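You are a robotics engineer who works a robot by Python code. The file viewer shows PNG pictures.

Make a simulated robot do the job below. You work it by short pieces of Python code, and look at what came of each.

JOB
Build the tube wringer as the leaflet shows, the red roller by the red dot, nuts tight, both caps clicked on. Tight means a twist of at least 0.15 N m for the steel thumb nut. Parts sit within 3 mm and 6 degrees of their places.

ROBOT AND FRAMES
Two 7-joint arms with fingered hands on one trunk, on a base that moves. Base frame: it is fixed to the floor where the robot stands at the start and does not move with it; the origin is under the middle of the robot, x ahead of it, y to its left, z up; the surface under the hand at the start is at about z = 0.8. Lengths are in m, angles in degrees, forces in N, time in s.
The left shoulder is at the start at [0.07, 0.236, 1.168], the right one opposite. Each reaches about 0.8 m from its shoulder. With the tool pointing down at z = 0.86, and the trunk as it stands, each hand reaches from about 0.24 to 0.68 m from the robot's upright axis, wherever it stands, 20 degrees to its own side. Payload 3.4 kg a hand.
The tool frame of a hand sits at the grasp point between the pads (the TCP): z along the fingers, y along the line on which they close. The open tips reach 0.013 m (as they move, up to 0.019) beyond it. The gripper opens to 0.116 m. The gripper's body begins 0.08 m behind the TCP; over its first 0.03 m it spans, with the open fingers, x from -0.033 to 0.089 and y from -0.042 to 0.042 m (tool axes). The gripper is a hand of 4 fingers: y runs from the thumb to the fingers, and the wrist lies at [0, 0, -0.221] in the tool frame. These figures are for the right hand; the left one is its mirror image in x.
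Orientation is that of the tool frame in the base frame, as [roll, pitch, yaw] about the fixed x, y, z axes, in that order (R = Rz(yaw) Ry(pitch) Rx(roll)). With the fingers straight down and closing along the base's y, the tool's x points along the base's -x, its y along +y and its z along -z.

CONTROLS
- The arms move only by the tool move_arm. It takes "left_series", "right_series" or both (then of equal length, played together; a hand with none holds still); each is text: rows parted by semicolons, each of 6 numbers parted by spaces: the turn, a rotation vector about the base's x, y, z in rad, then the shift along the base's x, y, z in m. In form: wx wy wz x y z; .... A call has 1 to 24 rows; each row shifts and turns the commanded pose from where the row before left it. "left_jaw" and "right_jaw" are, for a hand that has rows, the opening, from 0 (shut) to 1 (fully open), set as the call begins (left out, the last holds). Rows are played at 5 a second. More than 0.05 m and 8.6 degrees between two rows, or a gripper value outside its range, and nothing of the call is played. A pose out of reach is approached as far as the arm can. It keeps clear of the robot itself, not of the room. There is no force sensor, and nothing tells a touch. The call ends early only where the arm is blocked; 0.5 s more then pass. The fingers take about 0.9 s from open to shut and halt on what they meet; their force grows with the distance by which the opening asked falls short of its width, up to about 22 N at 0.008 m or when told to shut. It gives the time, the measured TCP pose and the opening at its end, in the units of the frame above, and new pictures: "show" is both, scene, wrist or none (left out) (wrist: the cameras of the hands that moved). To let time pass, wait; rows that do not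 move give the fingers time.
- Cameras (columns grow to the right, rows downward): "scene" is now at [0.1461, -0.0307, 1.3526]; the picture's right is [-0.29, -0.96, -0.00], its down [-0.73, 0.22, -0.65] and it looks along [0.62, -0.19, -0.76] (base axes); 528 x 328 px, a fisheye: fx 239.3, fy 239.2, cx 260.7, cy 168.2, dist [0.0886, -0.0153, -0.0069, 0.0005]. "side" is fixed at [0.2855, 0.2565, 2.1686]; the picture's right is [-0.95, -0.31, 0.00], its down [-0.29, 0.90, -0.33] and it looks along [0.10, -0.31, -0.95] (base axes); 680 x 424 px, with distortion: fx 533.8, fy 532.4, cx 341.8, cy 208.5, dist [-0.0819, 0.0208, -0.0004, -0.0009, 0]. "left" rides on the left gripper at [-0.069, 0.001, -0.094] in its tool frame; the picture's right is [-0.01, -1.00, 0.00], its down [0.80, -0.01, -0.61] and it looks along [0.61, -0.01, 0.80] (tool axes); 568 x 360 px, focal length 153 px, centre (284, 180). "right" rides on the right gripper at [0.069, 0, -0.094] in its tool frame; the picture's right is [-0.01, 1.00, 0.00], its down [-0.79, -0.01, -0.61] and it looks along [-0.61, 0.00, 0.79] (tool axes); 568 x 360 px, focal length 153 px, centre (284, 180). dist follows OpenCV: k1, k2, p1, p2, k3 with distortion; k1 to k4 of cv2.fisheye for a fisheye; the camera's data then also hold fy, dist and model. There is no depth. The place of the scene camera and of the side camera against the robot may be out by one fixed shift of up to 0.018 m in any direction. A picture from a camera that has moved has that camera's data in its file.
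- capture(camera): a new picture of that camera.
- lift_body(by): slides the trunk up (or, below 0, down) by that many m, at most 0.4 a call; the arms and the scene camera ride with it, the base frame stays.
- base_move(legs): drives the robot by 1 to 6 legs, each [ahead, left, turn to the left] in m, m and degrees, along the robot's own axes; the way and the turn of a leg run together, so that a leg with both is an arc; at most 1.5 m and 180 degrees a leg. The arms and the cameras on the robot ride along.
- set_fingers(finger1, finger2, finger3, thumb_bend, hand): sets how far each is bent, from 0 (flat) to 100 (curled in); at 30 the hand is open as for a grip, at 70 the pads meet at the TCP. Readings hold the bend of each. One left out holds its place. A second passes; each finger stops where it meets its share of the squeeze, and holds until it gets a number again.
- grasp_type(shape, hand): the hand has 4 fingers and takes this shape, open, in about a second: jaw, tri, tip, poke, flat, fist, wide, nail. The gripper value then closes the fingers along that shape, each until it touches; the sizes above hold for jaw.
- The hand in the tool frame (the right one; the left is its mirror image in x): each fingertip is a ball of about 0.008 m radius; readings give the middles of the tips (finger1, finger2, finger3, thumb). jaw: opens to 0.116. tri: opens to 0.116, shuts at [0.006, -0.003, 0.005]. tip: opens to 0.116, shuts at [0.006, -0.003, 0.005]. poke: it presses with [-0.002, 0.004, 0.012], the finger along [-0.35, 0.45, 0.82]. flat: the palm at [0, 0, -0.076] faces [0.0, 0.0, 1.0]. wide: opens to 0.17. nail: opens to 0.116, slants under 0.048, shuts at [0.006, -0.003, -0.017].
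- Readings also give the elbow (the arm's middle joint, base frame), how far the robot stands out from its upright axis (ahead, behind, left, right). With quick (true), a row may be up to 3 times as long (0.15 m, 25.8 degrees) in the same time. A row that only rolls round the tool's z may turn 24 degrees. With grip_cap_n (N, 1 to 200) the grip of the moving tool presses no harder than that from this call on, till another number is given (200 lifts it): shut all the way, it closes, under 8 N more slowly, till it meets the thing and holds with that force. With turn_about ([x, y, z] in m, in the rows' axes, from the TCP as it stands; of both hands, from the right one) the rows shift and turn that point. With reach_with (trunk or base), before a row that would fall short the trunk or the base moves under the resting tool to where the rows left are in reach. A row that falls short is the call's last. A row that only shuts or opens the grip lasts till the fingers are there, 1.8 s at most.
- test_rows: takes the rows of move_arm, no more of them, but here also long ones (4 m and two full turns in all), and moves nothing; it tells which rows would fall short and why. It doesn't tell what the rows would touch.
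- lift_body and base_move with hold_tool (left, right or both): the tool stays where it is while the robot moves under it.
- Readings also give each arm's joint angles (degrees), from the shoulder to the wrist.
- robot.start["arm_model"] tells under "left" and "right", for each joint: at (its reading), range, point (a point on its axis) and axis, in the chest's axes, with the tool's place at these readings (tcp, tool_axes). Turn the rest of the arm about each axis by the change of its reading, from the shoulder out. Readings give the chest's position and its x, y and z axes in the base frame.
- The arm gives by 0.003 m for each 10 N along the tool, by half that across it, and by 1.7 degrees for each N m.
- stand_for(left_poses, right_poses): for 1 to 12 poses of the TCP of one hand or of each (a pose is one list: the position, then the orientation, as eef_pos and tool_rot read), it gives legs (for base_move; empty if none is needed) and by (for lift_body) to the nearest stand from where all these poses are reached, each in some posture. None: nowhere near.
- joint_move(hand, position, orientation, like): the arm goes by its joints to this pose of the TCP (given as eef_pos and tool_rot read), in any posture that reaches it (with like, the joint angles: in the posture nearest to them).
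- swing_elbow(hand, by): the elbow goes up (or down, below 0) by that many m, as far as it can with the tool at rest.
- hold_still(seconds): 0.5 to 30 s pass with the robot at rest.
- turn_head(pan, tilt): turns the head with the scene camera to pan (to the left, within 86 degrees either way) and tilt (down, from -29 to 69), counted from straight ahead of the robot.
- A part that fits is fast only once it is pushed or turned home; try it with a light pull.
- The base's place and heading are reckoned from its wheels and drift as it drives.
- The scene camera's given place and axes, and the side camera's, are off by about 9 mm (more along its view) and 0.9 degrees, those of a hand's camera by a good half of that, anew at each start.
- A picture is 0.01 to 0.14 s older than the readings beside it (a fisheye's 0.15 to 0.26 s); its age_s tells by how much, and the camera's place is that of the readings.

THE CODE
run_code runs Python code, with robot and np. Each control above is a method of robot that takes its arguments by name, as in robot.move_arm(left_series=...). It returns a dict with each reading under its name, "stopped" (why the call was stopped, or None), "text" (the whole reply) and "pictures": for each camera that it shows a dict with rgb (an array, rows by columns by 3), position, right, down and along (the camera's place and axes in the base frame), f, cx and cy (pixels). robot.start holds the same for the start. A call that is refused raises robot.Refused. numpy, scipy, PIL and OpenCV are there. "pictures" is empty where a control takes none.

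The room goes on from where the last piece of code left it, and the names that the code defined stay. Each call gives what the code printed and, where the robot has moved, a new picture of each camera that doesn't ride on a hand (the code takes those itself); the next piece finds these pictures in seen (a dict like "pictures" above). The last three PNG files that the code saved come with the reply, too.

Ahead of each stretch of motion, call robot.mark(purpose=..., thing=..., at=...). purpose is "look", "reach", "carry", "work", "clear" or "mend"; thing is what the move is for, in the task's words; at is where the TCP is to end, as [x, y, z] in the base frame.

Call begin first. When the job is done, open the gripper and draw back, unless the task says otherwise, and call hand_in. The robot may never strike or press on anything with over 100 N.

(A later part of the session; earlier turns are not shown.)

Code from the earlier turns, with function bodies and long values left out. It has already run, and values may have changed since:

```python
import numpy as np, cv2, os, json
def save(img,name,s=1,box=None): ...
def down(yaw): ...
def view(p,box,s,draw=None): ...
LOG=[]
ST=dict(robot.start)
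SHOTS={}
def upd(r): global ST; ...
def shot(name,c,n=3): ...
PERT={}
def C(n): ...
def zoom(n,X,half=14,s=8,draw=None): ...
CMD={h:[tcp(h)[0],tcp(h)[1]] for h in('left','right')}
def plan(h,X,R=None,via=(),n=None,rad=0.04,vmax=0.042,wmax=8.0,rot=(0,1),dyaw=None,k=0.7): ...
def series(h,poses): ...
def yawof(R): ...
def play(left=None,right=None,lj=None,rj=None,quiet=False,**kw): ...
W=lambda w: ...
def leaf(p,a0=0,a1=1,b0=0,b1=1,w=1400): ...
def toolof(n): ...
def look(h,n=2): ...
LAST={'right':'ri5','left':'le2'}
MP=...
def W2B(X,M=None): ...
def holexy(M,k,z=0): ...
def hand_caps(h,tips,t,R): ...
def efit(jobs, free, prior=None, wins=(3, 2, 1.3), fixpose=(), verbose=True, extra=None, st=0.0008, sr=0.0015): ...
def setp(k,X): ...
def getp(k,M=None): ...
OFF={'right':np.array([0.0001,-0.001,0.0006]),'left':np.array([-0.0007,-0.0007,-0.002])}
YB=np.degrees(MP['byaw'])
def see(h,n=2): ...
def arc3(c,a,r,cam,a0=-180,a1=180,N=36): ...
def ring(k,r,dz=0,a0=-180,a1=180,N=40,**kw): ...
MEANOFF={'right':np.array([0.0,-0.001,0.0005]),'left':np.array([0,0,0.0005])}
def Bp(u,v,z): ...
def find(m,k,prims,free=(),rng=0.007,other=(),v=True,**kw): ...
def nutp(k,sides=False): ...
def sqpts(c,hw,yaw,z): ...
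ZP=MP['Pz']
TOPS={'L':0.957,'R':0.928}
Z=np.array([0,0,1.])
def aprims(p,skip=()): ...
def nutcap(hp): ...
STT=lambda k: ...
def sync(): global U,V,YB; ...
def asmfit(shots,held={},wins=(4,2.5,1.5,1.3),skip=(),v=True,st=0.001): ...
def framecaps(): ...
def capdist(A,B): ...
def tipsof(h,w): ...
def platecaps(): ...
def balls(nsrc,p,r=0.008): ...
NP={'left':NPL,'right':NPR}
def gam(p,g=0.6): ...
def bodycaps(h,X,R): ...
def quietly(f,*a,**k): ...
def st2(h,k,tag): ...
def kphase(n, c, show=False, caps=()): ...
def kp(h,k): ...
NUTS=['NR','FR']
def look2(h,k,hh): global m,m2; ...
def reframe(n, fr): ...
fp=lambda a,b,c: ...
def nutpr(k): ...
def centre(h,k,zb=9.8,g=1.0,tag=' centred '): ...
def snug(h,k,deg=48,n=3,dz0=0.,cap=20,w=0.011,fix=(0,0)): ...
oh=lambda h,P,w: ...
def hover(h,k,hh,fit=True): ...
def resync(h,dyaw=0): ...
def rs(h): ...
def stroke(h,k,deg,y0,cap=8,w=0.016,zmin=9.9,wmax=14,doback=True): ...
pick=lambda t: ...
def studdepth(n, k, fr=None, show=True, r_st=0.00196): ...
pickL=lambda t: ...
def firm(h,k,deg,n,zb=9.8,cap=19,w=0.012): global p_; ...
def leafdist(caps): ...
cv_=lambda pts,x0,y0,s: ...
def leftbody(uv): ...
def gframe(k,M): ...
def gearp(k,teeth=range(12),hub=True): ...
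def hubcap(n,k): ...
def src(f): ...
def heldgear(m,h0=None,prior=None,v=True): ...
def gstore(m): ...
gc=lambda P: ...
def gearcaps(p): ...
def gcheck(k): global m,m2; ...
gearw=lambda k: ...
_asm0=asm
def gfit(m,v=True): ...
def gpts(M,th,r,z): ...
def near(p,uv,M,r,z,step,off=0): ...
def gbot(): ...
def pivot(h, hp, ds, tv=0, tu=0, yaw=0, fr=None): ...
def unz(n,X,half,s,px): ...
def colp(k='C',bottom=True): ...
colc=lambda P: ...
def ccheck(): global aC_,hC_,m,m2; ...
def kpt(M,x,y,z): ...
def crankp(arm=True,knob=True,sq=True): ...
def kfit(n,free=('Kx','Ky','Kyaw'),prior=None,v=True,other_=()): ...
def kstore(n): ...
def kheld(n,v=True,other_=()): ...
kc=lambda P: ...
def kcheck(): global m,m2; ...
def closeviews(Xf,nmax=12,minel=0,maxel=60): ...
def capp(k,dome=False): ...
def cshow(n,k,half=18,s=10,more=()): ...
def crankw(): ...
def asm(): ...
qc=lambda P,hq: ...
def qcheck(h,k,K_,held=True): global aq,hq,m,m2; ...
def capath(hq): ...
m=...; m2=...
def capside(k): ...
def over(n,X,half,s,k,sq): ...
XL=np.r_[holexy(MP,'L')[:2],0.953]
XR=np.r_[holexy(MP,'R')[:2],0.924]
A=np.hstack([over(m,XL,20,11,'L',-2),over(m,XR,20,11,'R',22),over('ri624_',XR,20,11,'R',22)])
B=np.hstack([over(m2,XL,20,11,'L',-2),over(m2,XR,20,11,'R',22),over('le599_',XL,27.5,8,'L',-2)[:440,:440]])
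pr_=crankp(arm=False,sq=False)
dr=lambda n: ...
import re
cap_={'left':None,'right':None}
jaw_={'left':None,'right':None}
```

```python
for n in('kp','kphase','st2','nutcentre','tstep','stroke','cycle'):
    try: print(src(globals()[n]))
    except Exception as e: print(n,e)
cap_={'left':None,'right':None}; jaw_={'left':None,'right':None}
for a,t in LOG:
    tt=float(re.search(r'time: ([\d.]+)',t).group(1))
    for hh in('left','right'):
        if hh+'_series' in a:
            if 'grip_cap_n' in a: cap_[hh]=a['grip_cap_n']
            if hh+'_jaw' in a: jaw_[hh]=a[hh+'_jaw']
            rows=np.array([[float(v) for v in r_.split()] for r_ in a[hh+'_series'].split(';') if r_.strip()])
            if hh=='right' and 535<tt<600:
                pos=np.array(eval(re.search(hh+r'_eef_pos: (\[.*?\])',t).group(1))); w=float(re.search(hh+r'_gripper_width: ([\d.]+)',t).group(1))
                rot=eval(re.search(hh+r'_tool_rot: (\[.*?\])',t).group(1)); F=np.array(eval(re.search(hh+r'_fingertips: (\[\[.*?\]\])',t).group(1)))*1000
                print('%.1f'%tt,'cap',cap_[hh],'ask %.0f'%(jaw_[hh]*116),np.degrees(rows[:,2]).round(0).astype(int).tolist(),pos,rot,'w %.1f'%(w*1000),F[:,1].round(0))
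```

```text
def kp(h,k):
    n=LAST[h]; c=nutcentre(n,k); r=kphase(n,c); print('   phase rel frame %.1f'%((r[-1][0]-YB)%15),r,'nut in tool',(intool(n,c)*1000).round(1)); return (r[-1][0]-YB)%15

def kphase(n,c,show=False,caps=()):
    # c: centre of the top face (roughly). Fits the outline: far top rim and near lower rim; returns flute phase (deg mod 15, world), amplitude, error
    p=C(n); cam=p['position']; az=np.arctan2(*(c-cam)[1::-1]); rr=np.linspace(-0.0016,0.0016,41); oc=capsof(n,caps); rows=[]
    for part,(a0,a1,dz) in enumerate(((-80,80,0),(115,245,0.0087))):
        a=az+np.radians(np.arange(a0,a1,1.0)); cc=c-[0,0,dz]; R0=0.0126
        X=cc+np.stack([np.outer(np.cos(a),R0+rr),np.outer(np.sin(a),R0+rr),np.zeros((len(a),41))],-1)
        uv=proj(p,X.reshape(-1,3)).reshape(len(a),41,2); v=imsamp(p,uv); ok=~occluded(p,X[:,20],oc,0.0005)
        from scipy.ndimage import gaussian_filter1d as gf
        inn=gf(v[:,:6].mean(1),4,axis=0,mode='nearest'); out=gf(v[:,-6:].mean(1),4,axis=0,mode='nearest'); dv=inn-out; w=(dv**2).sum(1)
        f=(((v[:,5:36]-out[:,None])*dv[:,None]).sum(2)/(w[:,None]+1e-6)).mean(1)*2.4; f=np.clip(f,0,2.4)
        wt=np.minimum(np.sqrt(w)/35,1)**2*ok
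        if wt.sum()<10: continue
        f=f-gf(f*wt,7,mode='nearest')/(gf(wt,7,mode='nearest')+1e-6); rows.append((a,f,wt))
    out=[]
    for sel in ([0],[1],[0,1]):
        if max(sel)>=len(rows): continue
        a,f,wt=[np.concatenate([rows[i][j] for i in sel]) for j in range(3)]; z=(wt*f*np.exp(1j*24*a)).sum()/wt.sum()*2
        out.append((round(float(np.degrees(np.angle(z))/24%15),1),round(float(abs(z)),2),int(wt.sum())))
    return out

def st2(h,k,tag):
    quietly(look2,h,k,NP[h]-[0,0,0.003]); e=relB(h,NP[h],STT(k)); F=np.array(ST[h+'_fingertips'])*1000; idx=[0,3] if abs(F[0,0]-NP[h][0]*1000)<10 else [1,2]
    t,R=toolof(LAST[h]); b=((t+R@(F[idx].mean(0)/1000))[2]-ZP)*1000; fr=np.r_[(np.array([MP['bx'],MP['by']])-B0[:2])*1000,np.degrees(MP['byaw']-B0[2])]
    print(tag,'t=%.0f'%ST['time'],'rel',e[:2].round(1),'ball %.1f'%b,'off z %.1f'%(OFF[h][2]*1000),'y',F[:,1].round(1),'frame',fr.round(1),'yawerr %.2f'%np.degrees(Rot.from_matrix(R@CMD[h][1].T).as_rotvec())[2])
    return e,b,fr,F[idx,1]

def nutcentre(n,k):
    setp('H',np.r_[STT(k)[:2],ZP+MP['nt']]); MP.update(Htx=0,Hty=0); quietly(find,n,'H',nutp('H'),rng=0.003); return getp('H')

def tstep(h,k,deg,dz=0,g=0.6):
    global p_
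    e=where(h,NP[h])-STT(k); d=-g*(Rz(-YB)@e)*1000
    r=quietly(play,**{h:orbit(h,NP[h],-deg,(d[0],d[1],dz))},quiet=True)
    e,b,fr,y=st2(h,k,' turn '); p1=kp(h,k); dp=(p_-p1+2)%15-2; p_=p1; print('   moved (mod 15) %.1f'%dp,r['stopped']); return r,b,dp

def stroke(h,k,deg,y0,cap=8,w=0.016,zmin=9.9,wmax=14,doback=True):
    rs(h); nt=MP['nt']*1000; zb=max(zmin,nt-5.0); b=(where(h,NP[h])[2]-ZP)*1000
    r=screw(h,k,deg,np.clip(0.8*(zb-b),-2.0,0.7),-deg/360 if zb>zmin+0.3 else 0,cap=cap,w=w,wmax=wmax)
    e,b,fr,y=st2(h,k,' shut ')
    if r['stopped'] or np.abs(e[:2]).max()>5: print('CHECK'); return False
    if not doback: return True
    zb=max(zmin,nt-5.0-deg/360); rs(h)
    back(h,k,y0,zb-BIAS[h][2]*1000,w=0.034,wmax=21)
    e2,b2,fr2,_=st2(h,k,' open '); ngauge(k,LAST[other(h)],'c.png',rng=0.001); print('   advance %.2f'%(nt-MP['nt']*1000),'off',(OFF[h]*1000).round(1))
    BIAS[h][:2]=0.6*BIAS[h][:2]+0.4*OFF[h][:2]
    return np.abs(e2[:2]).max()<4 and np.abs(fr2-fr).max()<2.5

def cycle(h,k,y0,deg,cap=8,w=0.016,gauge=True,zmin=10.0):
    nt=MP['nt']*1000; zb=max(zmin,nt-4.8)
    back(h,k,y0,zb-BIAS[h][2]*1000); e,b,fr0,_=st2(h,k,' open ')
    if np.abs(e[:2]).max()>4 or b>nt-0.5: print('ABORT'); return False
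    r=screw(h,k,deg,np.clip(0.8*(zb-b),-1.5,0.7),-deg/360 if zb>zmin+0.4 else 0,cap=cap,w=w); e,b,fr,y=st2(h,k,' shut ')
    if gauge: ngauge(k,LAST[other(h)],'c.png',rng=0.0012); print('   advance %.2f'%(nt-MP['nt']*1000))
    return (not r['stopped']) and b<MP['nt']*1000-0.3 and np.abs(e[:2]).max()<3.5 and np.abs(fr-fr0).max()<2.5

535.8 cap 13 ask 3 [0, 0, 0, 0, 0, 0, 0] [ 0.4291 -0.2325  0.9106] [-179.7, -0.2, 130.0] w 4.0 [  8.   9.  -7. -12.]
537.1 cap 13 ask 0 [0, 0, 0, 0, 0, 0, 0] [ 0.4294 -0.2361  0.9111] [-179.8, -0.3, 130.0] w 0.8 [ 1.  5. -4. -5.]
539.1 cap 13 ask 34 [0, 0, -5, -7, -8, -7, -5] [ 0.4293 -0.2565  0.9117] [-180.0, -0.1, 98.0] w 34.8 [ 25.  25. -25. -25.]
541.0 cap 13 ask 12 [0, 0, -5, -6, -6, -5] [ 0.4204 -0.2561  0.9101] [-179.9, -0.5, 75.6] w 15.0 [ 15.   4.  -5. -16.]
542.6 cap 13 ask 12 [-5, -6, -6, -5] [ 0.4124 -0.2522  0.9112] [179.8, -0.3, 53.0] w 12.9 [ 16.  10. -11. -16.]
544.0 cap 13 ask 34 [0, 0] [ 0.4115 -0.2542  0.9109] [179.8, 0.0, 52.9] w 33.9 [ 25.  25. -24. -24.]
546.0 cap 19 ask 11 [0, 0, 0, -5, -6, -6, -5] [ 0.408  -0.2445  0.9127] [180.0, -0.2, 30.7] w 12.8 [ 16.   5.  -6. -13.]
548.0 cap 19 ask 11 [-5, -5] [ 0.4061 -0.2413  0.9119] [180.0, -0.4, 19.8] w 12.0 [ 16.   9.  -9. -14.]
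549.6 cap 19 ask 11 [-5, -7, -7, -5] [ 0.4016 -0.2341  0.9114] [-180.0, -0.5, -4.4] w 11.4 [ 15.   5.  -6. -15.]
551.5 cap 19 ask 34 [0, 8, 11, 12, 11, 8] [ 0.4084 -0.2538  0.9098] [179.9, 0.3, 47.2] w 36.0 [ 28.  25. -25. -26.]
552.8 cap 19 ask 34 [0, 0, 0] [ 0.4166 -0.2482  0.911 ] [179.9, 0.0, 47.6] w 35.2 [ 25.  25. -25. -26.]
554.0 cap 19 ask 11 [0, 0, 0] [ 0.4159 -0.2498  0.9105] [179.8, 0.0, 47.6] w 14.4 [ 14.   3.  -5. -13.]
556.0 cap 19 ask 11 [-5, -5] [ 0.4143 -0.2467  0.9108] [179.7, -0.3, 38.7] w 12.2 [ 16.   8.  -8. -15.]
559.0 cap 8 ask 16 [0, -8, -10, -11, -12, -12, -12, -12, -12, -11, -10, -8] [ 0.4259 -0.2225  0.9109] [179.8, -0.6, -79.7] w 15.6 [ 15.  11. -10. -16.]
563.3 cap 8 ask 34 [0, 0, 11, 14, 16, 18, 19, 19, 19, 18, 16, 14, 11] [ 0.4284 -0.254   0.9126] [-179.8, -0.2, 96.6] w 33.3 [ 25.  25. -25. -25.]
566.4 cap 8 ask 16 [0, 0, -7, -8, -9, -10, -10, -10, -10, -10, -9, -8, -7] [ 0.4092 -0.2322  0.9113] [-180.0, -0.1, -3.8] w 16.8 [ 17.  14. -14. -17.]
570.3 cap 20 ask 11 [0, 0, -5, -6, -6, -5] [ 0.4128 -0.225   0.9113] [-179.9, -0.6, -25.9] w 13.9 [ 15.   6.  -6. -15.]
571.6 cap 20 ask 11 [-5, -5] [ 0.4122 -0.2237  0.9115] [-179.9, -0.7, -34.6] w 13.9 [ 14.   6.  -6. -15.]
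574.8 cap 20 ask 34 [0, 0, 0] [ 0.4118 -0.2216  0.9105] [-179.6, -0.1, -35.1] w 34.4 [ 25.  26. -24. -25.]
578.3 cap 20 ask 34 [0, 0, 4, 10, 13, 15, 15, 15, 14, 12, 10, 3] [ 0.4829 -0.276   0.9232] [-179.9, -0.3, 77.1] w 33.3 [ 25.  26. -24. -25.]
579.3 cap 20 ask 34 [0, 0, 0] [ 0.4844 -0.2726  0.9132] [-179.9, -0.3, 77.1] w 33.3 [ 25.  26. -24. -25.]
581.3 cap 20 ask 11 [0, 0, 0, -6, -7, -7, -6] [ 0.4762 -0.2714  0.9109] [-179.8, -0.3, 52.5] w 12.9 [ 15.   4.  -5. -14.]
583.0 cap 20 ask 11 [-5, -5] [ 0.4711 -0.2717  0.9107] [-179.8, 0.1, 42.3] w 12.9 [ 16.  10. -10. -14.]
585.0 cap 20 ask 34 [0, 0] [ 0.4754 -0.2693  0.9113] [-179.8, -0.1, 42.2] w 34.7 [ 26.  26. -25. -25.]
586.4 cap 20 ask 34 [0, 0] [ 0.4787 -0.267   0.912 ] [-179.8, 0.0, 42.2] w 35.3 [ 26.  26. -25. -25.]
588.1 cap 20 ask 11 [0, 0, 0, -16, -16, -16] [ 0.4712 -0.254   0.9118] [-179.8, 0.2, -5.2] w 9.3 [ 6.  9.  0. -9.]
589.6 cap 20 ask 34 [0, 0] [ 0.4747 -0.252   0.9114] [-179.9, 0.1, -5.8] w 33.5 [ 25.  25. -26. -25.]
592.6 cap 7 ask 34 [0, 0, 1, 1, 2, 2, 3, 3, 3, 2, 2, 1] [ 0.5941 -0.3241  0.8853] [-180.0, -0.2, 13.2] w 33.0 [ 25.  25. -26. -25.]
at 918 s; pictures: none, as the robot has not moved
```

```python
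MPsave=dict(MP); PERTsave={k:v.copy() for k,v in PERT.items()}; NUTSsave=list(NUTS); asm_now=asm
asm=_asm0
def hist(h,k,t0,t1,yaw0):
    res=[]; MP['byaw']=np.radians(yaw0); quietly(sync)
    for n in [n for n in SHOTS if n.startswith(h[:2]) and n.endswith('_') and t0<=SHOTS[n]['st']['time']<=t1]:
        t,R=toolof(n); P=t+R@NP[h]; st_=SHOTS[n]['st']
        if not 0.903<P[2]<0.925: continue
        try:
            setp('H',np.r_[P[:2],ZP+0.0128]); MP.update(Htx=0,Hty=0); quietly(find,n,'H',nutp('H'),rng=0.005)
            c=getp('H').copy(); d=c-STT(k); MP['bx']+=d[0]; MP['by']+=d[1]; quietly(sync)
            quietly(efit,{n:(aprims(C(n),skip=(k,)),nutcap(NP[h]-[0,0,0.003]),asm())},['bx','by','byaw'],prior=dict(byaw=0.08),wins=(6,4,2.5,1.5),fixpose=[n],verbose=False); quietly(sync)
            r=kphase(n,c)
            print(n,'t=%.1f'%st_['time'],'hand %.0f'%yawof(R),'w %.0f'%(st_[h+'_gripper_width']*1000),'YB %.1f'%YB,'miss %.1f'%(np.linalg.norm((c-STT(k))[:2])*1000),'phase %.1f'%((r[-1][0]-YB)%15),[(round((a-YB)%15,1),b) for a,b,_ in r[:-1]])
        except Exception as e: print(n,'ERR',e)
print('NR'); hist('right','NR',536,576,-10)
print('FR'); hist('right','FR',578,590,-10)
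print('FL'); hist('left','FL',690,710,-8)
print('NL'); hist('left','NL',796,812,-8)
MP.clear(); MP.update(MPsave); PERT.clear(); PERT.update(PERTsave); asm=asm_now; sync()
```

```text
NR
ri326_ t=537.1 hand -50 w 1 YB -5.4 miss 6.5 phase 2.8 [(np.float64(6.2), 0.05), (np.float64(0.4), 0.14)]
ri329_ t=539.1 hand -82 w 35 YB -6.1 miss 2.3 phase 10.6 [(np.float64(10.6), 0.12), (np.float64(10.6), 0.14)]
ri331_ t=541.0 hand -104 w 15 YB -6.4 miss 1.1 phase 12.3 [(np.float64(11.5), 0.13), (np.float64(12.9), 0.18)]
ri333_ t=542.6 hand -127 w 13 YB -5.4 miss 0.6 phase 12.6 [(np.float64(12.5), 0.15), (np.float64(13.4), 0.05)]
ri334_ t=542.6 hand -127 w 13 YB -3.7 miss 0.9 phase 11.1 [(np.float64(11.1), 0.16), (np.float64(11.6), 0.04)]
ri335_ t=544.0 hand -127 w 34 YB -4.6 miss 0.3 phase 10.3 [(np.float64(10.5), 0.14), (np.float64(8.5), 0.04)]
ri337_ t=544.0 hand -127 w 34 YB -6.6 miss 1.1 phase 12.2 [(np.float64(12.4), 0.13), (np.float64(10.9), 0.05)]
ri338_ t=546.0 hand -149 w 13 YB -8.4 miss 3.7 phase 7.0 [(np.float64(7.0), 0.16), (np.float64(6.5), 0.07)]
ri340_ t=546.0 hand -149 w 13 YB -8.9 miss 3.4 phase 7.4 [(np.float64(7.5), 0.15), (np.float64(6.6), 0.08)]
ri342_ t=548.0 hand -160 w 12 YB -5.8 miss 3.5 phase 7.8 [(np.float64(7.7), 0.16), (np.float64(8.7), 0.14)]
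ri344_ t=549.6 hand 176 w 11 YB -6.0 miss 4.0 phase 5.4 [(np.float64(4.6), 0.09), (np.float64(6.5), 0.17)]
ri345_ t=549.6 hand 175 w 11 YB -6.5 miss 4.6 phase 5.8 [(np.float64(4.8), 0.1), (np.float64(7.4), 0.18)]
ri346_ t=549.6 hand 175 w 11 YB -6.2 miss 4.3 phase 4.6 [(np.float64(3.1), 0.09), (np.float64(8.5), 0.15)]
ri347_ t=549.6 hand 175 w 11 YB -6.2 miss 4.4 phase 4.9 [(np.float64(3.3), 0.09), (np.float64(8.7), 0.16)]
ri348_ t=549.6 hand 175 w 11 YB -6.2 miss 4.4 phase 4.8 [(np.float64(3.2), 0.09), (np.float64(8.6), 0.16)]
ri350_ t=551.5 hand -133 w 36 YB -6.8 miss 1.2 phase 6.8 [(np.float64(6.7), 0.18), (np.float64(7.2), 0.11)]
ri352_ t=552.8 hand -132 w 35 YB -13.7 miss 7.9 phase 14.8 [(np.float64(0.0), 0.05), (np.float64(14.4), 0.1)]
ri354_ t=554.0 hand -132 w 14 YB -18.6 miss 1.5 phase 4.9 [(np.float64(8.6), 0.01), (np.float64(4.0), 0.09)]
ri356_ t=556.0 hand -141 w 12 YB -17.7 miss 1.0 phase 14.1 [(np.float64(14.2), 0.14), (np.float64(13.9), 0.14)]
ri358_ t=559.0 hand 100 w 16 YB -19.9 miss 6.9 phase 13.5 []
ri360_ t=563.3 hand -84 w 33 YB -21.2 miss 0.6 phase 4.1 [(np.float64(3.6), 0.09), (np.float64(4.4), 0.23)]
ri362_ t=566.4 hand 176 w 17 YB -21.2 miss 0.7 phase 5.5 [(np.float64(5.8), 0.13), (np.float64(3.8), 0.1)]
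ri364_ t=570.3 hand 154 w 14 YB -21.1 miss 0.7 phase 9.7 [(np.float64(9.4), 0.18), (np.float64(10.6), 0.17)]
ri366_ t=571.6 hand 145 w 14 YB -21.3 miss 0.4 phase 2.9 [(np.float64(1.1), 0.11), (np.float64(6.0), 0.23)]
ri367_ t=571.6 hand 145 w 14 YB -21.4 miss 0.5 phase 11.7 [(np.float64(12.9), 0.13), (np.float64(8.4), 0.2)]
ri368_ t=571.6 hand 145 w 14 YB -21.4 miss 0.5 phase 11.7 [(np.float64(12.8), 0.14), (np.float64(8.4), 0.2)]
ri369_ t=571.6 hand 145 w 14 YB -21.4 miss 0.5 phase 11.7 [(np.float64(12.8), 0.14), (np.float64(8.3), 0.2)]
ri370_ t=574.8 hand 145 w 34 YB -21.2 miss 0.3 phase 13.1 [(np.float64(12.6), 0.14), (np.float64(2.9), 0.11)]
ri372_ t=574.8 hand 145 w 34 YB -21.2 miss 0.6 phase 12.6 [(np.float64(12.4), 0.14), (np.float64(4.1), 0.1)]
FR
ri374_ t=578.3 hand -103 w 33 YB -9.3 miss 2.9 phase 1.1 [(np.float64(1.6), 0.08), (np.float64(14.7), 0.07)]
ri376_ t=579.3 hand -103 w 33 YB -5.9 miss 3.7 phase 13.0 [(np.float64(13.5), 0.11), (np.float64(11.7), 0.13)]
ri378_ t=581.3 hand -128 w 13 YB -5.7 miss 2.3 phase 10.4 [(np.float64(10.2), 0.1), (np.float64(10.8), 0.1)]
ri379_ t=581.3 hand -128 w 13 YB -3.8 miss 4.7 phase 8.4 [(np.float64(8.6), 0.14), (np.float64(8.1), 0.13)]
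ri381_ t=583.0 hand -138 w 13 YB -1.5 miss 3.9 phase 9.9 [(np.float64(10.9), 0.13), (np.float64(8.7), 0.11)]
ri382_ t=583.0 hand -138 w 13 YB 0.0 miss 4.1 phase 10.1 [(np.float64(10.3), 0.12), (np.float64(9.9), 0.14)]
ri384_ t=585.0 hand -138 w 35 YB -1.9 miss 1.7 phase 14.0 [(np.float64(0.0), 0.09), (np.float64(12.7), 0.11)]
ri386_ t=586.4 hand -138 w 35 YB -1.5 miss 1.6 phase 13.8 [(np.float64(14.3), 0.11), (np.float64(13.1), 0.14)]
ri387_ t=588.1 hand 175 w 9 YB -1.4 miss 4.9 phase 4.8 []
ri388_ t=589.6 hand 174 w 34 YB 0.0 miss 5.2 phase 12.4 []
ri390_ t=589.6 hand 174 w 34 YB -1.3 miss 6.9 phase 1.1 []
ri392_ t=589.6 hand 174 w 34 YB -1.2 miss 7.0 phase 1.0 []
FL
le460_ t=691.7 hand 103 w 35 YB -9.4 miss 0.2 phase 7.8 [(np.float64(7.2), 0.23), (np.float64(8.9), 0.08)]
le463_ t=691.7 hand 103 w 35 YB -8.8 miss 1.2 phase 7.2 [(np.float64(6.6), 0.23), (np.float64(8.2), 0.09)]
le464_ t=698.7 hand 49 w 17 YB -7.6 miss 3.4 phase 6.2 [(np.float64(5.7), 0.21), (np.float64(7.0), 0.07)]
le465_ t=699.9 hand 49 w 33 YB -8.4 miss 3.8 phase 4.1 [(np.float64(5.2), 0.09), (np.float64(1.7), 0.04)]
le466_ t=699.9 hand 49 w 33 YB -8.4 miss 3.4 phase 4.9 [(np.float64(6.2), 0.1), (np.float64(0.7), 0.05)]
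le469_ t=701.8 hand 12 w 12 YB -11.4 miss 3.4 phase 2.5 [(np.float64(7.6), 0.35), (np.float64(1.5), 0.15)]
le470_ t=703.1 hand 11 w 34 YB -18.1 miss 5.7 phase 10.7 [(np.float64(6.4), 0.11), (np.float64(11.5), 0.22)]
le471_ t=703.1 hand 11 w 34 YB -14.6 miss 4.8 phase 7.7 [(np.float64(8.4), 0.25), (np.float64(1.1), 0.11)]
le474_ t=704.8 hand -15 w 18 YB -16.0 miss 2.0 phase 14.6 []
le475_ t=706.0 hand -15 w 35 YB -16.2 miss 3.4 phase 0.0 [(np.float64(6.0), 0.39), (np.float64(14.4), 0.23)]
le476_ t=706.0 hand -15 w 35 YB -18.1 miss 1.8 phase 5.3 [(np.float64(6.0), 0.4), (np.float64(4.5), 0.06)]
NL
le533_ t=798.0 hand -129 w 15 YB -13.5 miss 0.7 phase 14.6 [(np.float64(14.4), 0.3), (np.float64(2.0), 0.06)]
le535_ t=800.8 hand -2 w 34 YB -13.3 miss 0.8 phase 14.2 [(np.float64(14.4), 0.13), (np.float64(13.8), 0.23)]
le537_ t=803.2 hand -54 w 14 YB -13.3 miss 0.6 phase 9.5 [(np.float64(8.7), 0.2), (np.float64(11.3), 0.2)]
le538_ t=804.6 hand -54 w 35 YB -13.2 miss 0.7 phase 10.5 [(np.float64(9.9), 0.08), (np.float64(11.2), 0.16)]
le539_ t=804.6 hand -54 w 35 YB -13.1 miss 0.3 phase 10.4 [(np.float64(9.2), 0.08), (np.float64(11.5), 0.15)]
le542_ t=806.4 hand -91 w 14 YB -12.7 miss 3.0 phase 14.1 [(np.float64(10.4), 0.07), (np.float64(14.9), 0.16)]
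le543_ t=807.9 hand -92 w 35 YB -13.2 miss 0.1 phase 2.1 [(np.float64(1.6), 0.18), (np.float64(4.3), 0.13)]
le544_ t=807.9 hand -92 w 35 YB -13.5 miss 0.5 phase 2.3 [(np.float64(2.1), 0.19), (np.float64(3.3), 0.13)]
le547_ t=809.4 hand -117 w 9 YB -13.2 miss 1.3 phase 1.3 [(np.float64(8.3), 0.01), (np.float64(1.3), 0.49)]
le548_ t=810.9 hand -117 w 35 YB -9.5 miss 5.8 phase 7.5 [(np.float64(10.9), 0.1), (np.float64(5.7), 0.16)]
le549_ t=810.9 hand -117 w 35 YB -7.4 miss 5.4 phase 5.6 [(np.float64(8.5), 0.1), (np.float64(3.6), 0.14)]
le552_ t=810.9 hand -117 w 35 YB -7.1 miss 6.0 phase 14.0 [(np.float64(3.3), 0.06), (np.float64(12.4), 0.06)]
frame: shift [ 1.1 -4.2] turn 7.4
at 918 s; pictures: none, as the robot has not moved
```

```python
cap_={'left':None,'right':None}; jaw_={'left':None,'right':None}
for a,t in LOG:
    tt=float(re.search(r'time: ([\d.]+)',t).group(1))
    for hh in('left','right'):
        if hh+'_series' in a:
            if 'grip_cap_n' in a: cap_[hh]=a['grip_cap_n']
            if hh+'_jaw' in a: jaw_[hh]=a[hh+'_jaw']
            rows=np.array([[float(v) for v in r_.split()] for r_ in a[hh+'_series'].split(';') if r_.strip()])
            if hh=='left' and (685<tt<708 or 792<tt<812):
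                pos=np.array(eval(re.search(hh+r'_eef_pos: (\[.*?\])',t).group(1))); w=float(re.search(hh+r'_gripper_width: ([\d.]+)',t).group(1))
                F=np.array(eval(re.search(hh+r'_fingertips: (\[\[.*?\]\])',t).group(1)))*1000
                print('%.1f'%tt,'cap',cap_[hh],'ask %.0f'%(jaw_[hh]*116),np.degrees(rows[:,2]).round(0).astype(int).tolist(),'z %.4f'%pos[2],'w %.1f'%(w*1000),F[:,1].round(0),F[:,2].round(0))
ims=[]
for n in('ri362_','ri364_','ri366_','ri378_','le464_','le537_'):
    hh=SHOTS[n]['cam']; t,R=toolof(n); ims.append(zoom(gam(C(n)),t+R@NP[hh],42,5,draw=[(b,(255,255,0)) for b in balls(n,C(n))]))
save(np.vstack([np.hstack(ims[:3]),np.hstack(ims[3:])]),'a.png')
print({k:v for k,v in robot.start.items() if 'finger' in k or 'shape' in k or 'bend' in k})
```

```text
685.2 cap 8 ask 34 [0, 0, 12, 15, 18, 19, 19, 18, 15, 12] z 0.9127 w 34.4 [ 24.  25. -25. -25.] [6. 5. 4. 5.]
689.1 cap 8 ask 16 [0, 0, -9, -11, -12, -13, -13, -13, -13, -13, -12, -11, -9] z 0.9134 w 16.8 [ 16.  18. -18. -16.] [6. 5. 5. 4.]
691.7 cap 8 ask 34 [0, 0, 12, 15, 18, 19, 19, 18, 15, 12] z 0.9130 w 34.6 [ 24.  25. -25. -24.] [5. 5. 4. 5.]
698.7 cap 19 ask 12 [0, 0, 0, -11, -11, -11, -11, -11] z 0.9115 w 16.9 [  3.  17. -18.  -8.] [-0.  4.  4.  1.]
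699.9 cap 19 ask 34 [0, 0] z 0.9125 w 33.3 [ 26.  24. -26. -25.] [5. 5. 5. 4.]
701.8 cap 22 ask 8 [0, 0, 0, -12, -12, -12] z 0.9116 w 11.5 [  4.  14. -14.  -9.] [1. 4. 5. 2.]
703.1 cap 22 ask 34 [0, 0] z 0.9120 w 33.6 [ 25.  25. -26. -25.] [5. 5. 6. 5.]
704.8 cap 22 ask 8 [0, 0, 0, -13, -13] z 0.9125 w 18.0 [  4.  17. -17.  -8.] [-2.  4.  4. -0.]
706.0 cap 22 ask 34 [0, 0] z 0.9124 w 34.9 [ 25.  25. -26. -25.] [6. 5. 4. 4.]
794.5 cap 8 ask 34 [0, 0, 12, 15, 18, 19, 19, 18, 15, 12] z 0.9133 w 32.7 [ 25.  25. -25. -25.] [5. 5. 6. 5.]
798.0 cap 8 ask 16 [0, 0, -9, -11, -12, -13, -13, -13, -13, -13, -12, -11, -9] z 0.9123 w 15.2 [ 17.  15. -15. -16.] [5. 4. 4. 5.]
800.8 cap 8 ask 34 [0, 0, 12, 15, 18, 19, 19, 18, 15, 12] z 0.9117 w 33.5 [ 25.  24. -25. -25.] [4. 5. 5. 5.]
803.2 cap 22 ask 8 [0, 0, 0, -11, -11, -11, -11, -11] z 0.9129 w 14.5 [ 14.   5.  -5. -15.] [5. 1. 1. 4.]
804.6 cap 22 ask 34 [0, 0] z 0.9121 w 34.8 [ 25.  25. -24. -26.] [4. 4. 4. 4.]
806.4 cap 22 ask 8 [0, 0, 0, -12, -12, -12] z 0.9108 w 14.4 [ 12.   4.  -4. -13.] [ 3.  0. -1.  4.]
807.9 cap 22 ask 34 [0, 0] z 0.9114 w 35.4 [ 25.  26. -25. -25.] [4. 4. 4. 4.]
809.4 cap 22 ask 8 [0, 0, 0, -13, -13] z 0.9089 w 8.7 [ 3.  1. -7. -5.] [-2. -1.  2.  1.]
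810.9 cap 22 ask 34 [0, 0] z 0.9107 w 34.9 [ 26.  25. -25. -25.] [4. 4. 5. 4.]
{'left_shape': 'jaw', 'left_bend': [30.0, 30.0, 30.0, 30.0], 'left_fingertips': [[-0.0185, 0.0657, 0.0045], [0.0191, 0.0659, 0.0051], [0.0194, -0.0669, 0.0055], [-0.0193, -0.0665, 0.0052]], 'right_shape': 'jaw', 'right_bend': [30.0, 30.0, 30.0, 30.0], 'right_fingertips': [[0.019, 0.0659, 0.0049], [-0.019, 0.0656, 0.0055], [-0.019, -0.0665, 0.0049], [0.0193, -0.0662, 0.0049]]}
at 918 s; pictures: a.png
```

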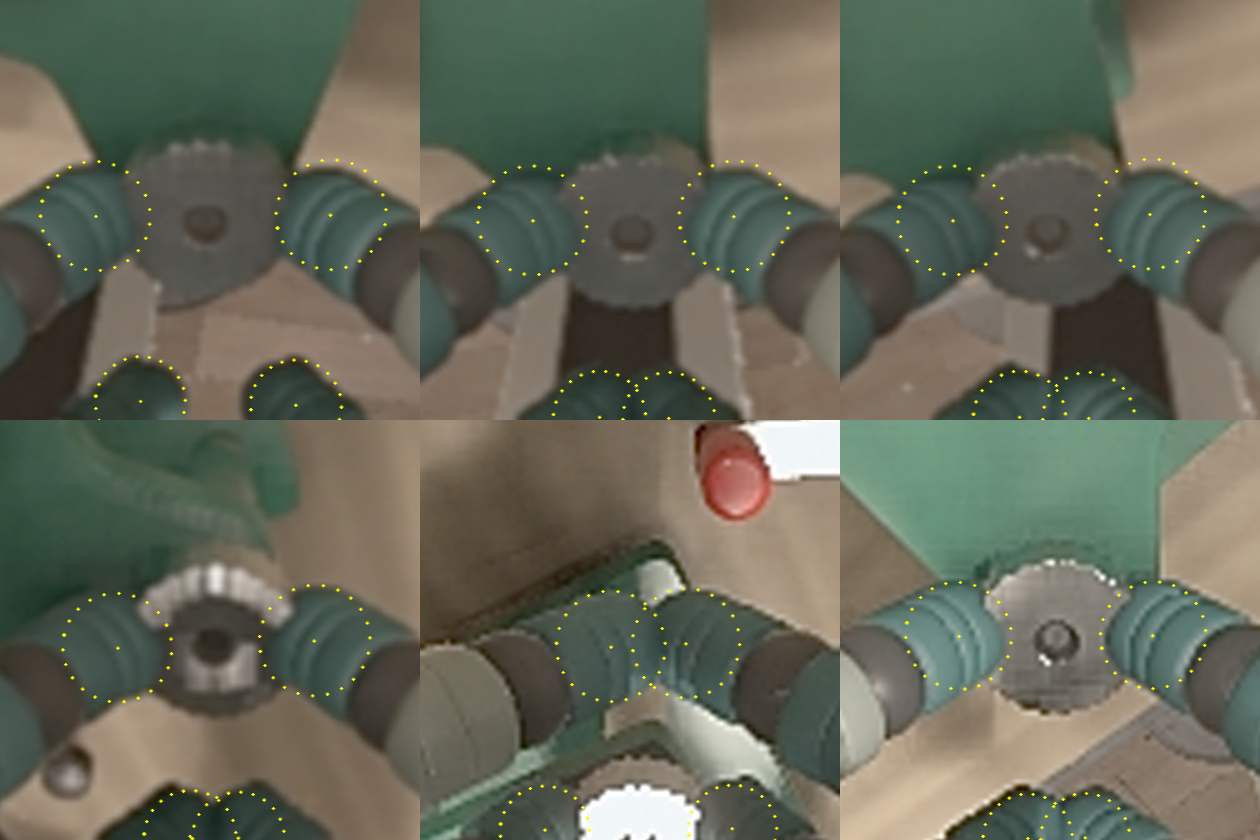

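```python
h='right'
print(round(capdist(oh(h,CMD[h],0.116),framecaps()+platecaps())*1000),leafdist(oh(h,CMD[h],0.116)))
robot.mark(purpose='reach',thing='thumb nut',at=(STT('NR')+[0,0,0.004]).tolist())
r=upd(robot.grasp_type(shape='tri',hand='right')); print(r['text'])
m=see('right',3); save(gam(C(m))['rgb'],'a.png',2)
```

```text
35 90
time: 918.6
left_eef_pos: [0.5305, -0.0138, 0.9273]
left_tool_rot: [-179.7, -0.2, -171.9]
left_gripper_width: 0.0596
left_shape: jaw
left_bend: [49.0, 49.0, 50.0, 50.0]
left_fingertips: [[-0.0184, 0.0372, 0.0043], [0.0188, 0.038, 0.0043], [0.0189, -0.0382, 0.0056], [-0.0187, -0.038, 0.0056]]
left_joint angles: [97.3, 49.4, -101.4, 129.1, -90.0, 82.1, 11.0]
left_elbow: [0.515, 0.2914, 1.1878]
right_eef_pos: [0.6188, -0.3052, 0.9056]
right_tool_rot: [-179.9, 0.1, -103.8]
right_gripper_width: 0.1155
right_shape: tri
right_bend: [32.0, 31.0, 31.0, 29.0]
right_fingertips: [[0.0198, 0.0638, 0.0054], [-0.019, 0.0643, 0.005], [-0.0195, -0.064, 0.0055], [0.0181, -0.0653, 0.0048]]
right_joint angles: [83.5, 33.6, -88.4, 89.1, -95.6, 87.7, 55.6]
right_elbow: [0.369, -0.4861, 1.1421]
trunk travel left (down, up): [-0.676, 0.264]
robot x, y, heading: [0.1527, -0.0573, -13.8]
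stands out: [0.586, 0.263, 0.491, 0.428]
chest position: [0.1567, -0.0586, 1.1698]
chest axes: [[0.9712, -0.2381, -0.0029], [0.2381, 0.9713, -0.0002], [0.0029, -0.0005, 1.0]]
head pan, tilt: [-16.9, 49.6]
at 919 s; pictures: scene, side, a.png
```

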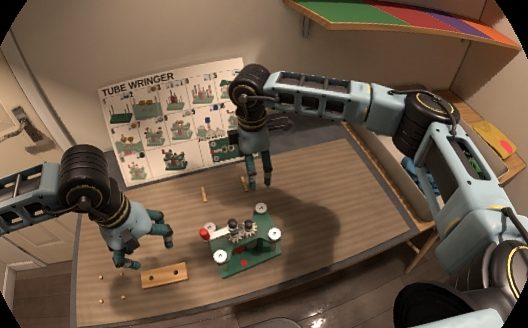

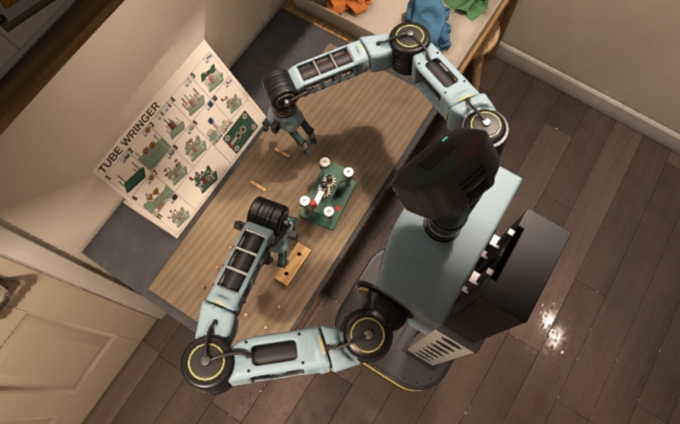

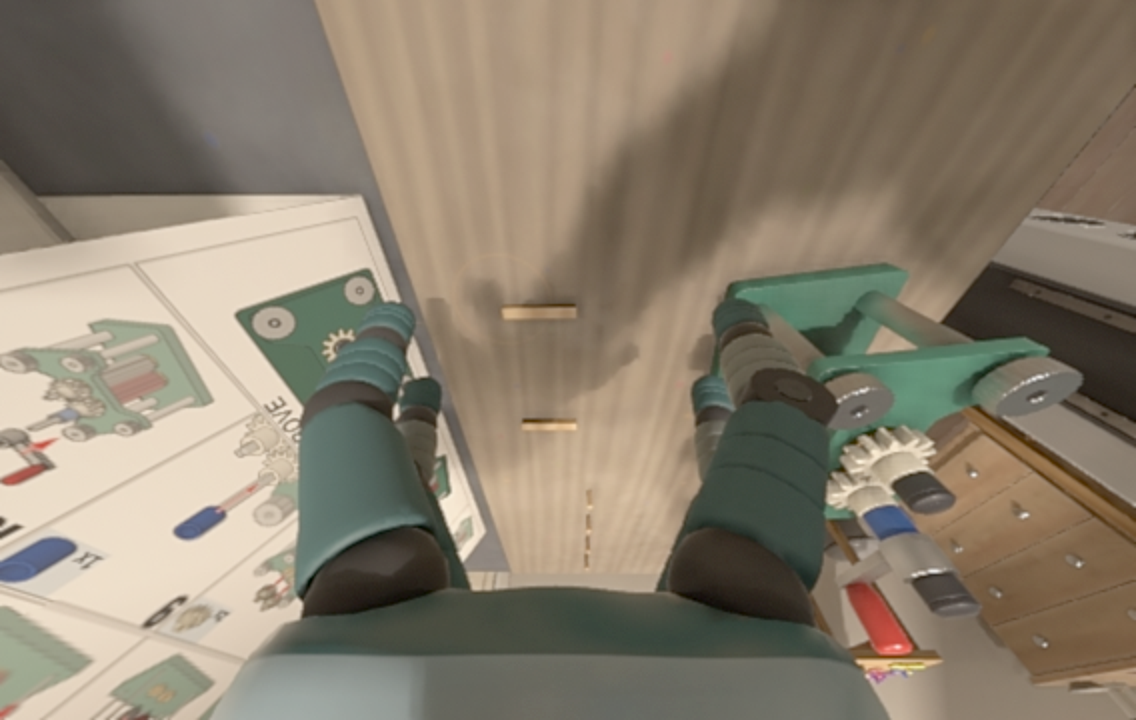

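```python
def tritips(h,w,y3=None):
    T=tipsof(h,w); T[1][1]=0.065
    if y3 is not None: T[2][1]=y3
    return T
def trih(h,P,w,y3=None): return hand_caps(h,tritips(h,w,y3),*P)+bodycaps(h,*P)
def obst(k): 
    global NUTS
    sv=NUTS; NUTS=[q for q in sv if q!=k]; o=asm(); NUTS=sv
    return o
def nutpose(h,k,idle,ball=0.0097):
    R=down(YB+idle-(180 if h=='left' else 0)); return (np.r_[STT(k)[:2],ZP+ball]-R@NP[h],R)
print(NP)
for h_,k,rng in(('right','NR',range(180,280,10)),('right','FR',range(240,340,10)),('left','NL',range(130,220,10)),('left','FL',range(-30,60,10))):
    print(k,[(a,round(capdist(trih(h_,nutpose(h_,k,a),0.032),obst(k))*1000),round(capdist(trih(h_,nutpose(h_,k,a),0.016,0.01),obst(k))*1000)) for a in rng])
h='right'; rs(h); c,R=CMD[h]
Xn,Rn=nutpose(h,'NR',250); Xh_=Xn+[0,0,0.019]-MEANOFF[h]*[1,0,1]
pl=plan(h,Xh_,Rn,via=[np.array([0.56,-0.335,0.955]),np.array([0.45,-0.32,0.955])],rad=0.05,dyaw=167,wmax=15,rot=(0.05,0.9))
print(len(pl),[round(capdist(trih(h,P,0.033),framecaps()+platecaps())*1000) for P in pl],[round(capdist(trih(h,P,0.033),oh('left',CMD['left'],0.06))*1000) for P in pl])
print(robot.test_rows(right_series=series('right',pl))['text'])
```

```text
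{'left': array([-0.019 ,  0.0002,  0.0053]), 'right': array([0.019 , 0.    , 0.0048])}
NR [(180, 12, 15), (190, 16, 18), (200, 20, 21), (210, 24, 24), (220, 28, 27), (230, 27, 30), (240, 24, 28), (250, 20, 25), (260, 18, 22), (270, 17, 17)]
FR [(240, 6, 9), (250, 9, 13), (260, 13, 17), (270, 17, 19), (280, 19, 23), (290, 21, 26), (300, 24, 28), (310, 28, 30), (320, 28, 27), (330, 24, 24)]
NL [(130, -6, -8), (140, 0, -2), (150, 5, 4), (160, 11, 10), (170, 16, 15), (180, 10, 10), (190, 3, 4), (200, -5, -3), (210, -11, -7)]
FL [(-30, -11, -7), (-20, -5, -3), (-10, 3, 4), (0, 10, 10), (10, 16, 14), (20, 11, 9), (30, 5, 4), (40, -1, -2), (50, -6, -8)]
   resync [0.3 0.4 0.8]
18 [33, 29, 29, 39, 56, 71, 57, 47, 45, 46, 41, 43, 33, 23, 17, 14, 13, 13] [193, 199, 207, 212, 214, 207, 202, 195, 194, 194, 190, 189, 189, 174, 161, 150, 143, 139]
every row is in reach
right fingertips at the last pose, as now bent (base frame): [[0.495, -0.277, 0.925], [0.478, -0.311, 0.925], [0.362, -0.253, 0.925], [0.379, -0.22, 0.925]]
at 919 s; pictures: scene, side
```

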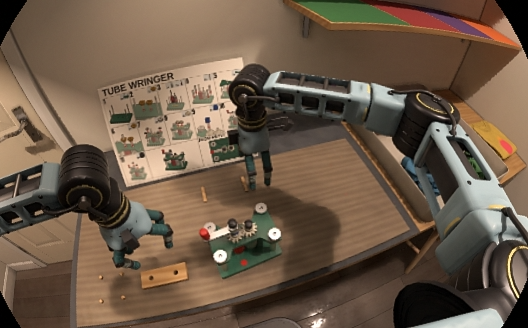

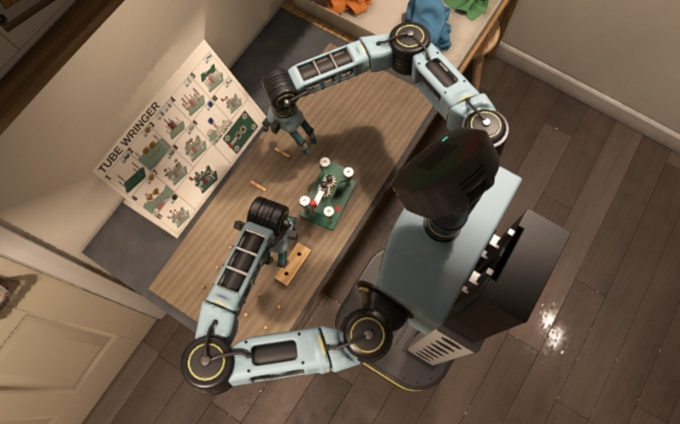

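```python
print([round(capdist(oh(h,P,0.116),framecaps()+platecaps())*1000) for P in pl])
play(right=pl,rj=W(0.032),quick=True,grip_cap_n=200)
print(ST['right_fingertips'],ST['right_bend'],ST['right_shape'])
m=see('right',6); m2=see('left',4); asmfit([m,m2],wins=(5,3,2,1.3))
for a_,b_ in(('left',m2),('right',m)): OFF[a_]=toolof(b_)[0]-CMD[a_][0]
p_=kp(h,'NR')
save(gam(C(m))['rgb'],'a.png',2); save(zoom(gam(C(m)),STT('NR'),32,14),'b.png')
```

```text
[32, 28, 28, 38, 57, 77, 69, 44, 31, 32, 32, 29, 27, 31, 36, 24, 16, 12]
["right joints allow a turn about the tool's z of: [250.0, -90.0]"]
right t=922.7 [ 0.4291 -0.2656  0.9273] yaw -116.8 err mm [-0.2  0.1 -2.8] deg [-0.  -0.1  0.2] w 0.033 q [86, 52, -90, 137, -95, 89, -82] chest z 1.1704
[[0.0192, 0.0236, 0.0048], [-0.0192, 0.0242, 0.0049], [-0.0196, -0.0248, 0.0052], [0.0174, -0.0235, 0.0039]] [59.0, 59.0, 59.0, 58.0] tri
bx=477.41(0.74) by=-195.09(0.80) byaw=-7.53(0.12)
ri650_ pert [ 0.5   0.21 -0.81] [0.02 0.01 0.02] sd [0.74 0.8  0.31] pw:34/0.16 pb:11/0.21 psh:28/0.16 eu1:27/0.25 eu-1:47/0.29
le651_ pert [-0.49 -0.22 -0.37] [-0.    0.01 -0.03] sd [0.75 0.8  0.51] pw:23/0.23 pb:8/0.09 psh:14/0.31 eu1:52/0.27 ev1:4/0.21 ev-1:14/0.24
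frame: shift [ 0.9 -4. ] turn 6.9
   phase rel frame 7.3 [(14.5, 0.11, 156), (2.0, 0.05, 50), (14.8, 0.09, 206)] nut in tool [18.9  0.4 17.7]
at 923 s; pictures: scene, side, a.png, b.png
```

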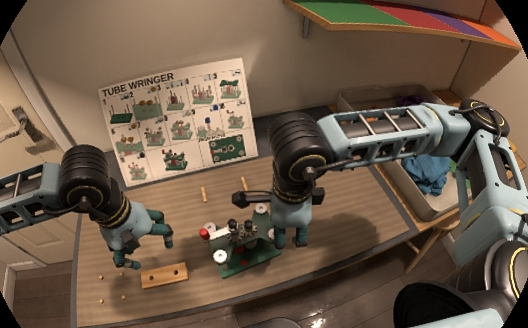

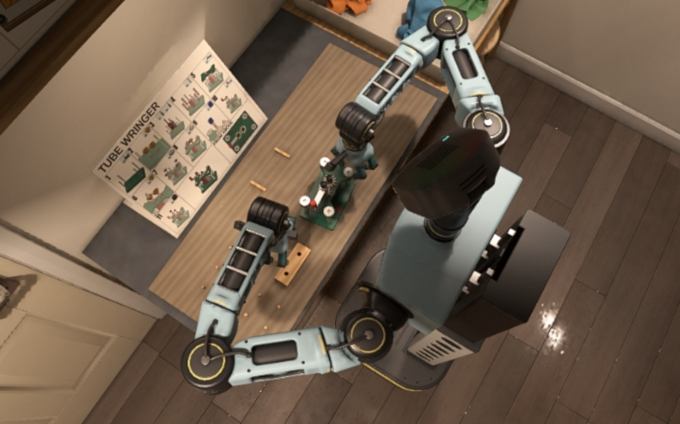

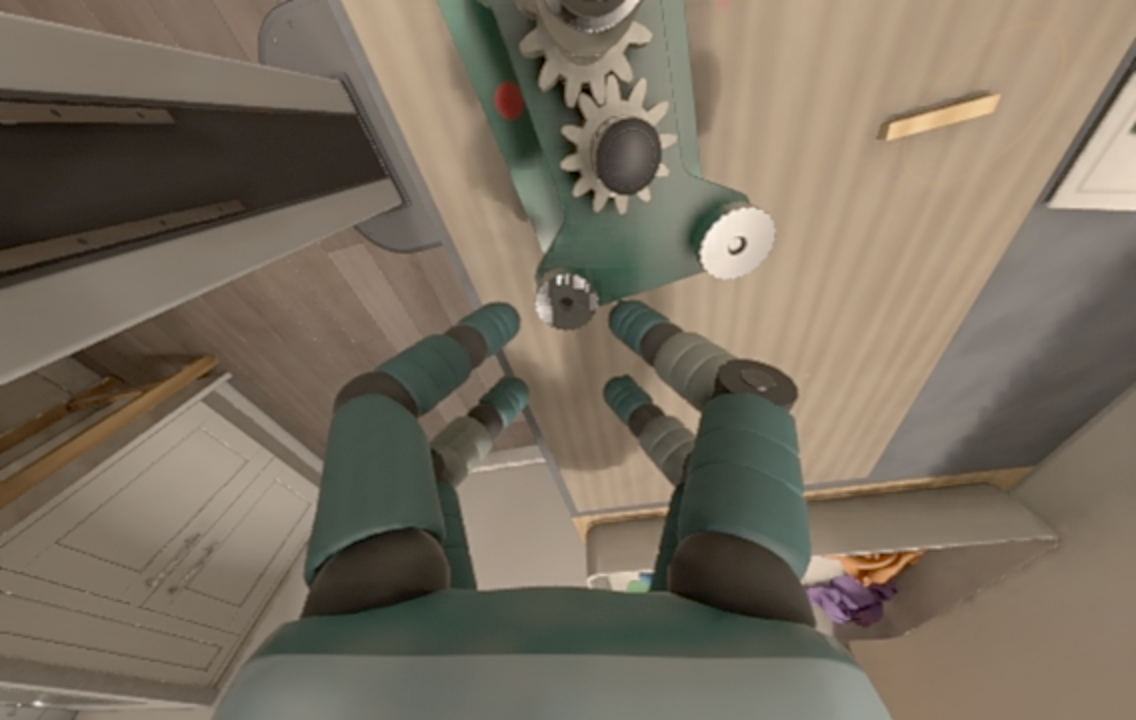

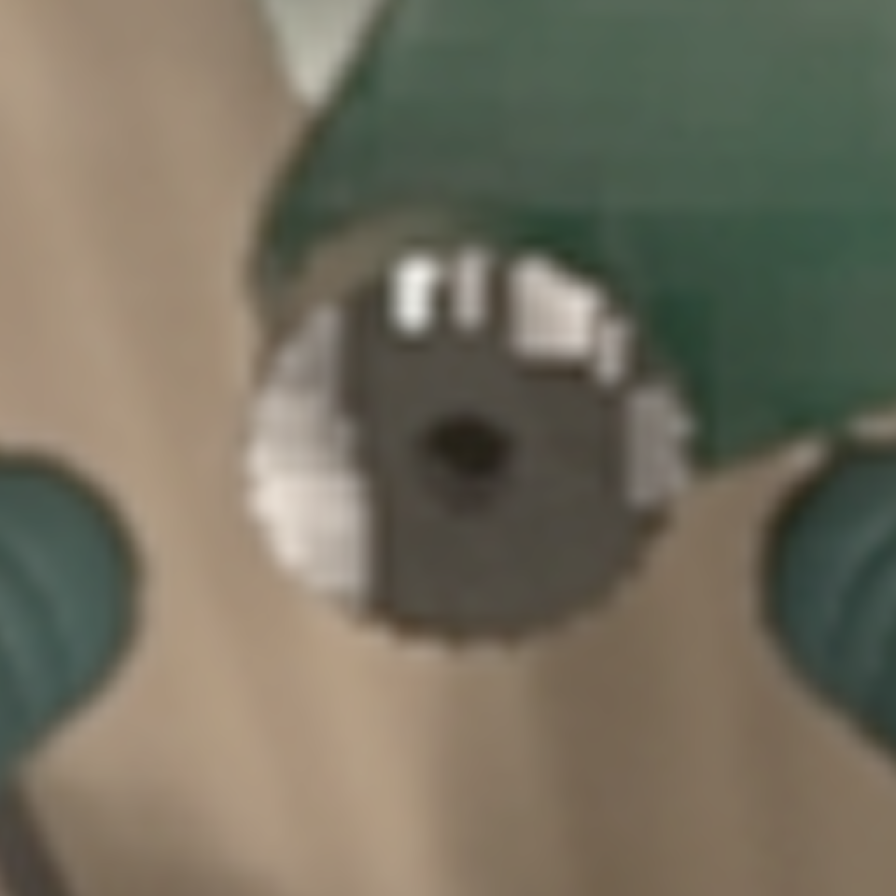

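```python
h='right';k='NR'
rs(h); st2(h,k,'hover'); p_=kp(h,k)
print(np.array(ST['right_fingertips'])*1000)
save(np.hstack([gam(C(LAST[h])), ]),'a.png') if False else None
save(zoom(gam(C(LAST[h])),STT(k),70,5),'a.png')
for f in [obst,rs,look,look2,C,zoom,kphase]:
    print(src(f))
```

```text
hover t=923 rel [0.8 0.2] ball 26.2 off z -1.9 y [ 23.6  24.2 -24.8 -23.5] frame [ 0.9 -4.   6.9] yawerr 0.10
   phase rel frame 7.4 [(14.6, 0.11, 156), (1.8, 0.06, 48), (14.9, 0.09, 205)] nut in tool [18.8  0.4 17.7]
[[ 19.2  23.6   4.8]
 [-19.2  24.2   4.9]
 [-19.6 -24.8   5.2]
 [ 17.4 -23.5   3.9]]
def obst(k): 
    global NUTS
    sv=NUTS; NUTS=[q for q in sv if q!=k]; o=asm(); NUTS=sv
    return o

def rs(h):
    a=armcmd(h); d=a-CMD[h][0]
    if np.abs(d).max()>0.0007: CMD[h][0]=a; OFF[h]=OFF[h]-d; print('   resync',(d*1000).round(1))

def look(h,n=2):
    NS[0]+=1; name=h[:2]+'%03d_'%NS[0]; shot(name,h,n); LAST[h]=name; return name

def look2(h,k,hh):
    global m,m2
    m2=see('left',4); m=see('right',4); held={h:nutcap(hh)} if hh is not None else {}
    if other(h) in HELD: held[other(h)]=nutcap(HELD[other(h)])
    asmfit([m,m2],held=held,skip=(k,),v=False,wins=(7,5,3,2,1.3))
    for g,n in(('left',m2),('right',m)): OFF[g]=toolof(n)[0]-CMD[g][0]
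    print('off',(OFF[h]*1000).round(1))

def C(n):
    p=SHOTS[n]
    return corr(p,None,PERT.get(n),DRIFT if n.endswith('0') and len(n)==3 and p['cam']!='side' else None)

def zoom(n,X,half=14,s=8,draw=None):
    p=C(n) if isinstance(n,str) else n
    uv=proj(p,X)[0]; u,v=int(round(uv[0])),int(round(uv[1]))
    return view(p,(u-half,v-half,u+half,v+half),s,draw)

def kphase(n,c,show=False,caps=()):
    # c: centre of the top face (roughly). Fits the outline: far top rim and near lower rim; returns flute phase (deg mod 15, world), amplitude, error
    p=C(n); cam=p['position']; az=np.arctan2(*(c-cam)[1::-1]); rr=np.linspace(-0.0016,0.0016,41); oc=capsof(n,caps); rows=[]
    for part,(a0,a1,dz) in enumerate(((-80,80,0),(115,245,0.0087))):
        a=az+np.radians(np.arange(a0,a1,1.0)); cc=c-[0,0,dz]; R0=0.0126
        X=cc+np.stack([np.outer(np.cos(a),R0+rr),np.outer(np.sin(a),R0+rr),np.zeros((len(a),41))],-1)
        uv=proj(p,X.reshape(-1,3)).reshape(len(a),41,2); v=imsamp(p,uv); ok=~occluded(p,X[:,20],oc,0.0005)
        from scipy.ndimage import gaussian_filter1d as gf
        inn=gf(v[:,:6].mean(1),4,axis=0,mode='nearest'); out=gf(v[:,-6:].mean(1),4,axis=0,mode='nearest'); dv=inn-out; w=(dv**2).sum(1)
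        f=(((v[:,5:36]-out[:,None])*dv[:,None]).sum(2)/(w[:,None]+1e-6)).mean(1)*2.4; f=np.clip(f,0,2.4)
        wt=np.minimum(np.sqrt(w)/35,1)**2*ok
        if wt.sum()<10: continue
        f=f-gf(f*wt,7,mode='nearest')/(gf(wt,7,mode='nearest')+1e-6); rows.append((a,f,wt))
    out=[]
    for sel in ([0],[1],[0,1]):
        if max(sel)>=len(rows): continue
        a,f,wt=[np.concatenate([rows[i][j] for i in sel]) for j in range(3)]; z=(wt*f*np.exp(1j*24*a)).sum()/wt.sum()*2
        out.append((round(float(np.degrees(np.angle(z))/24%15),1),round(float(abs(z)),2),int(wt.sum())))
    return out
at 923 s; pictures: scene, side, a.png
```

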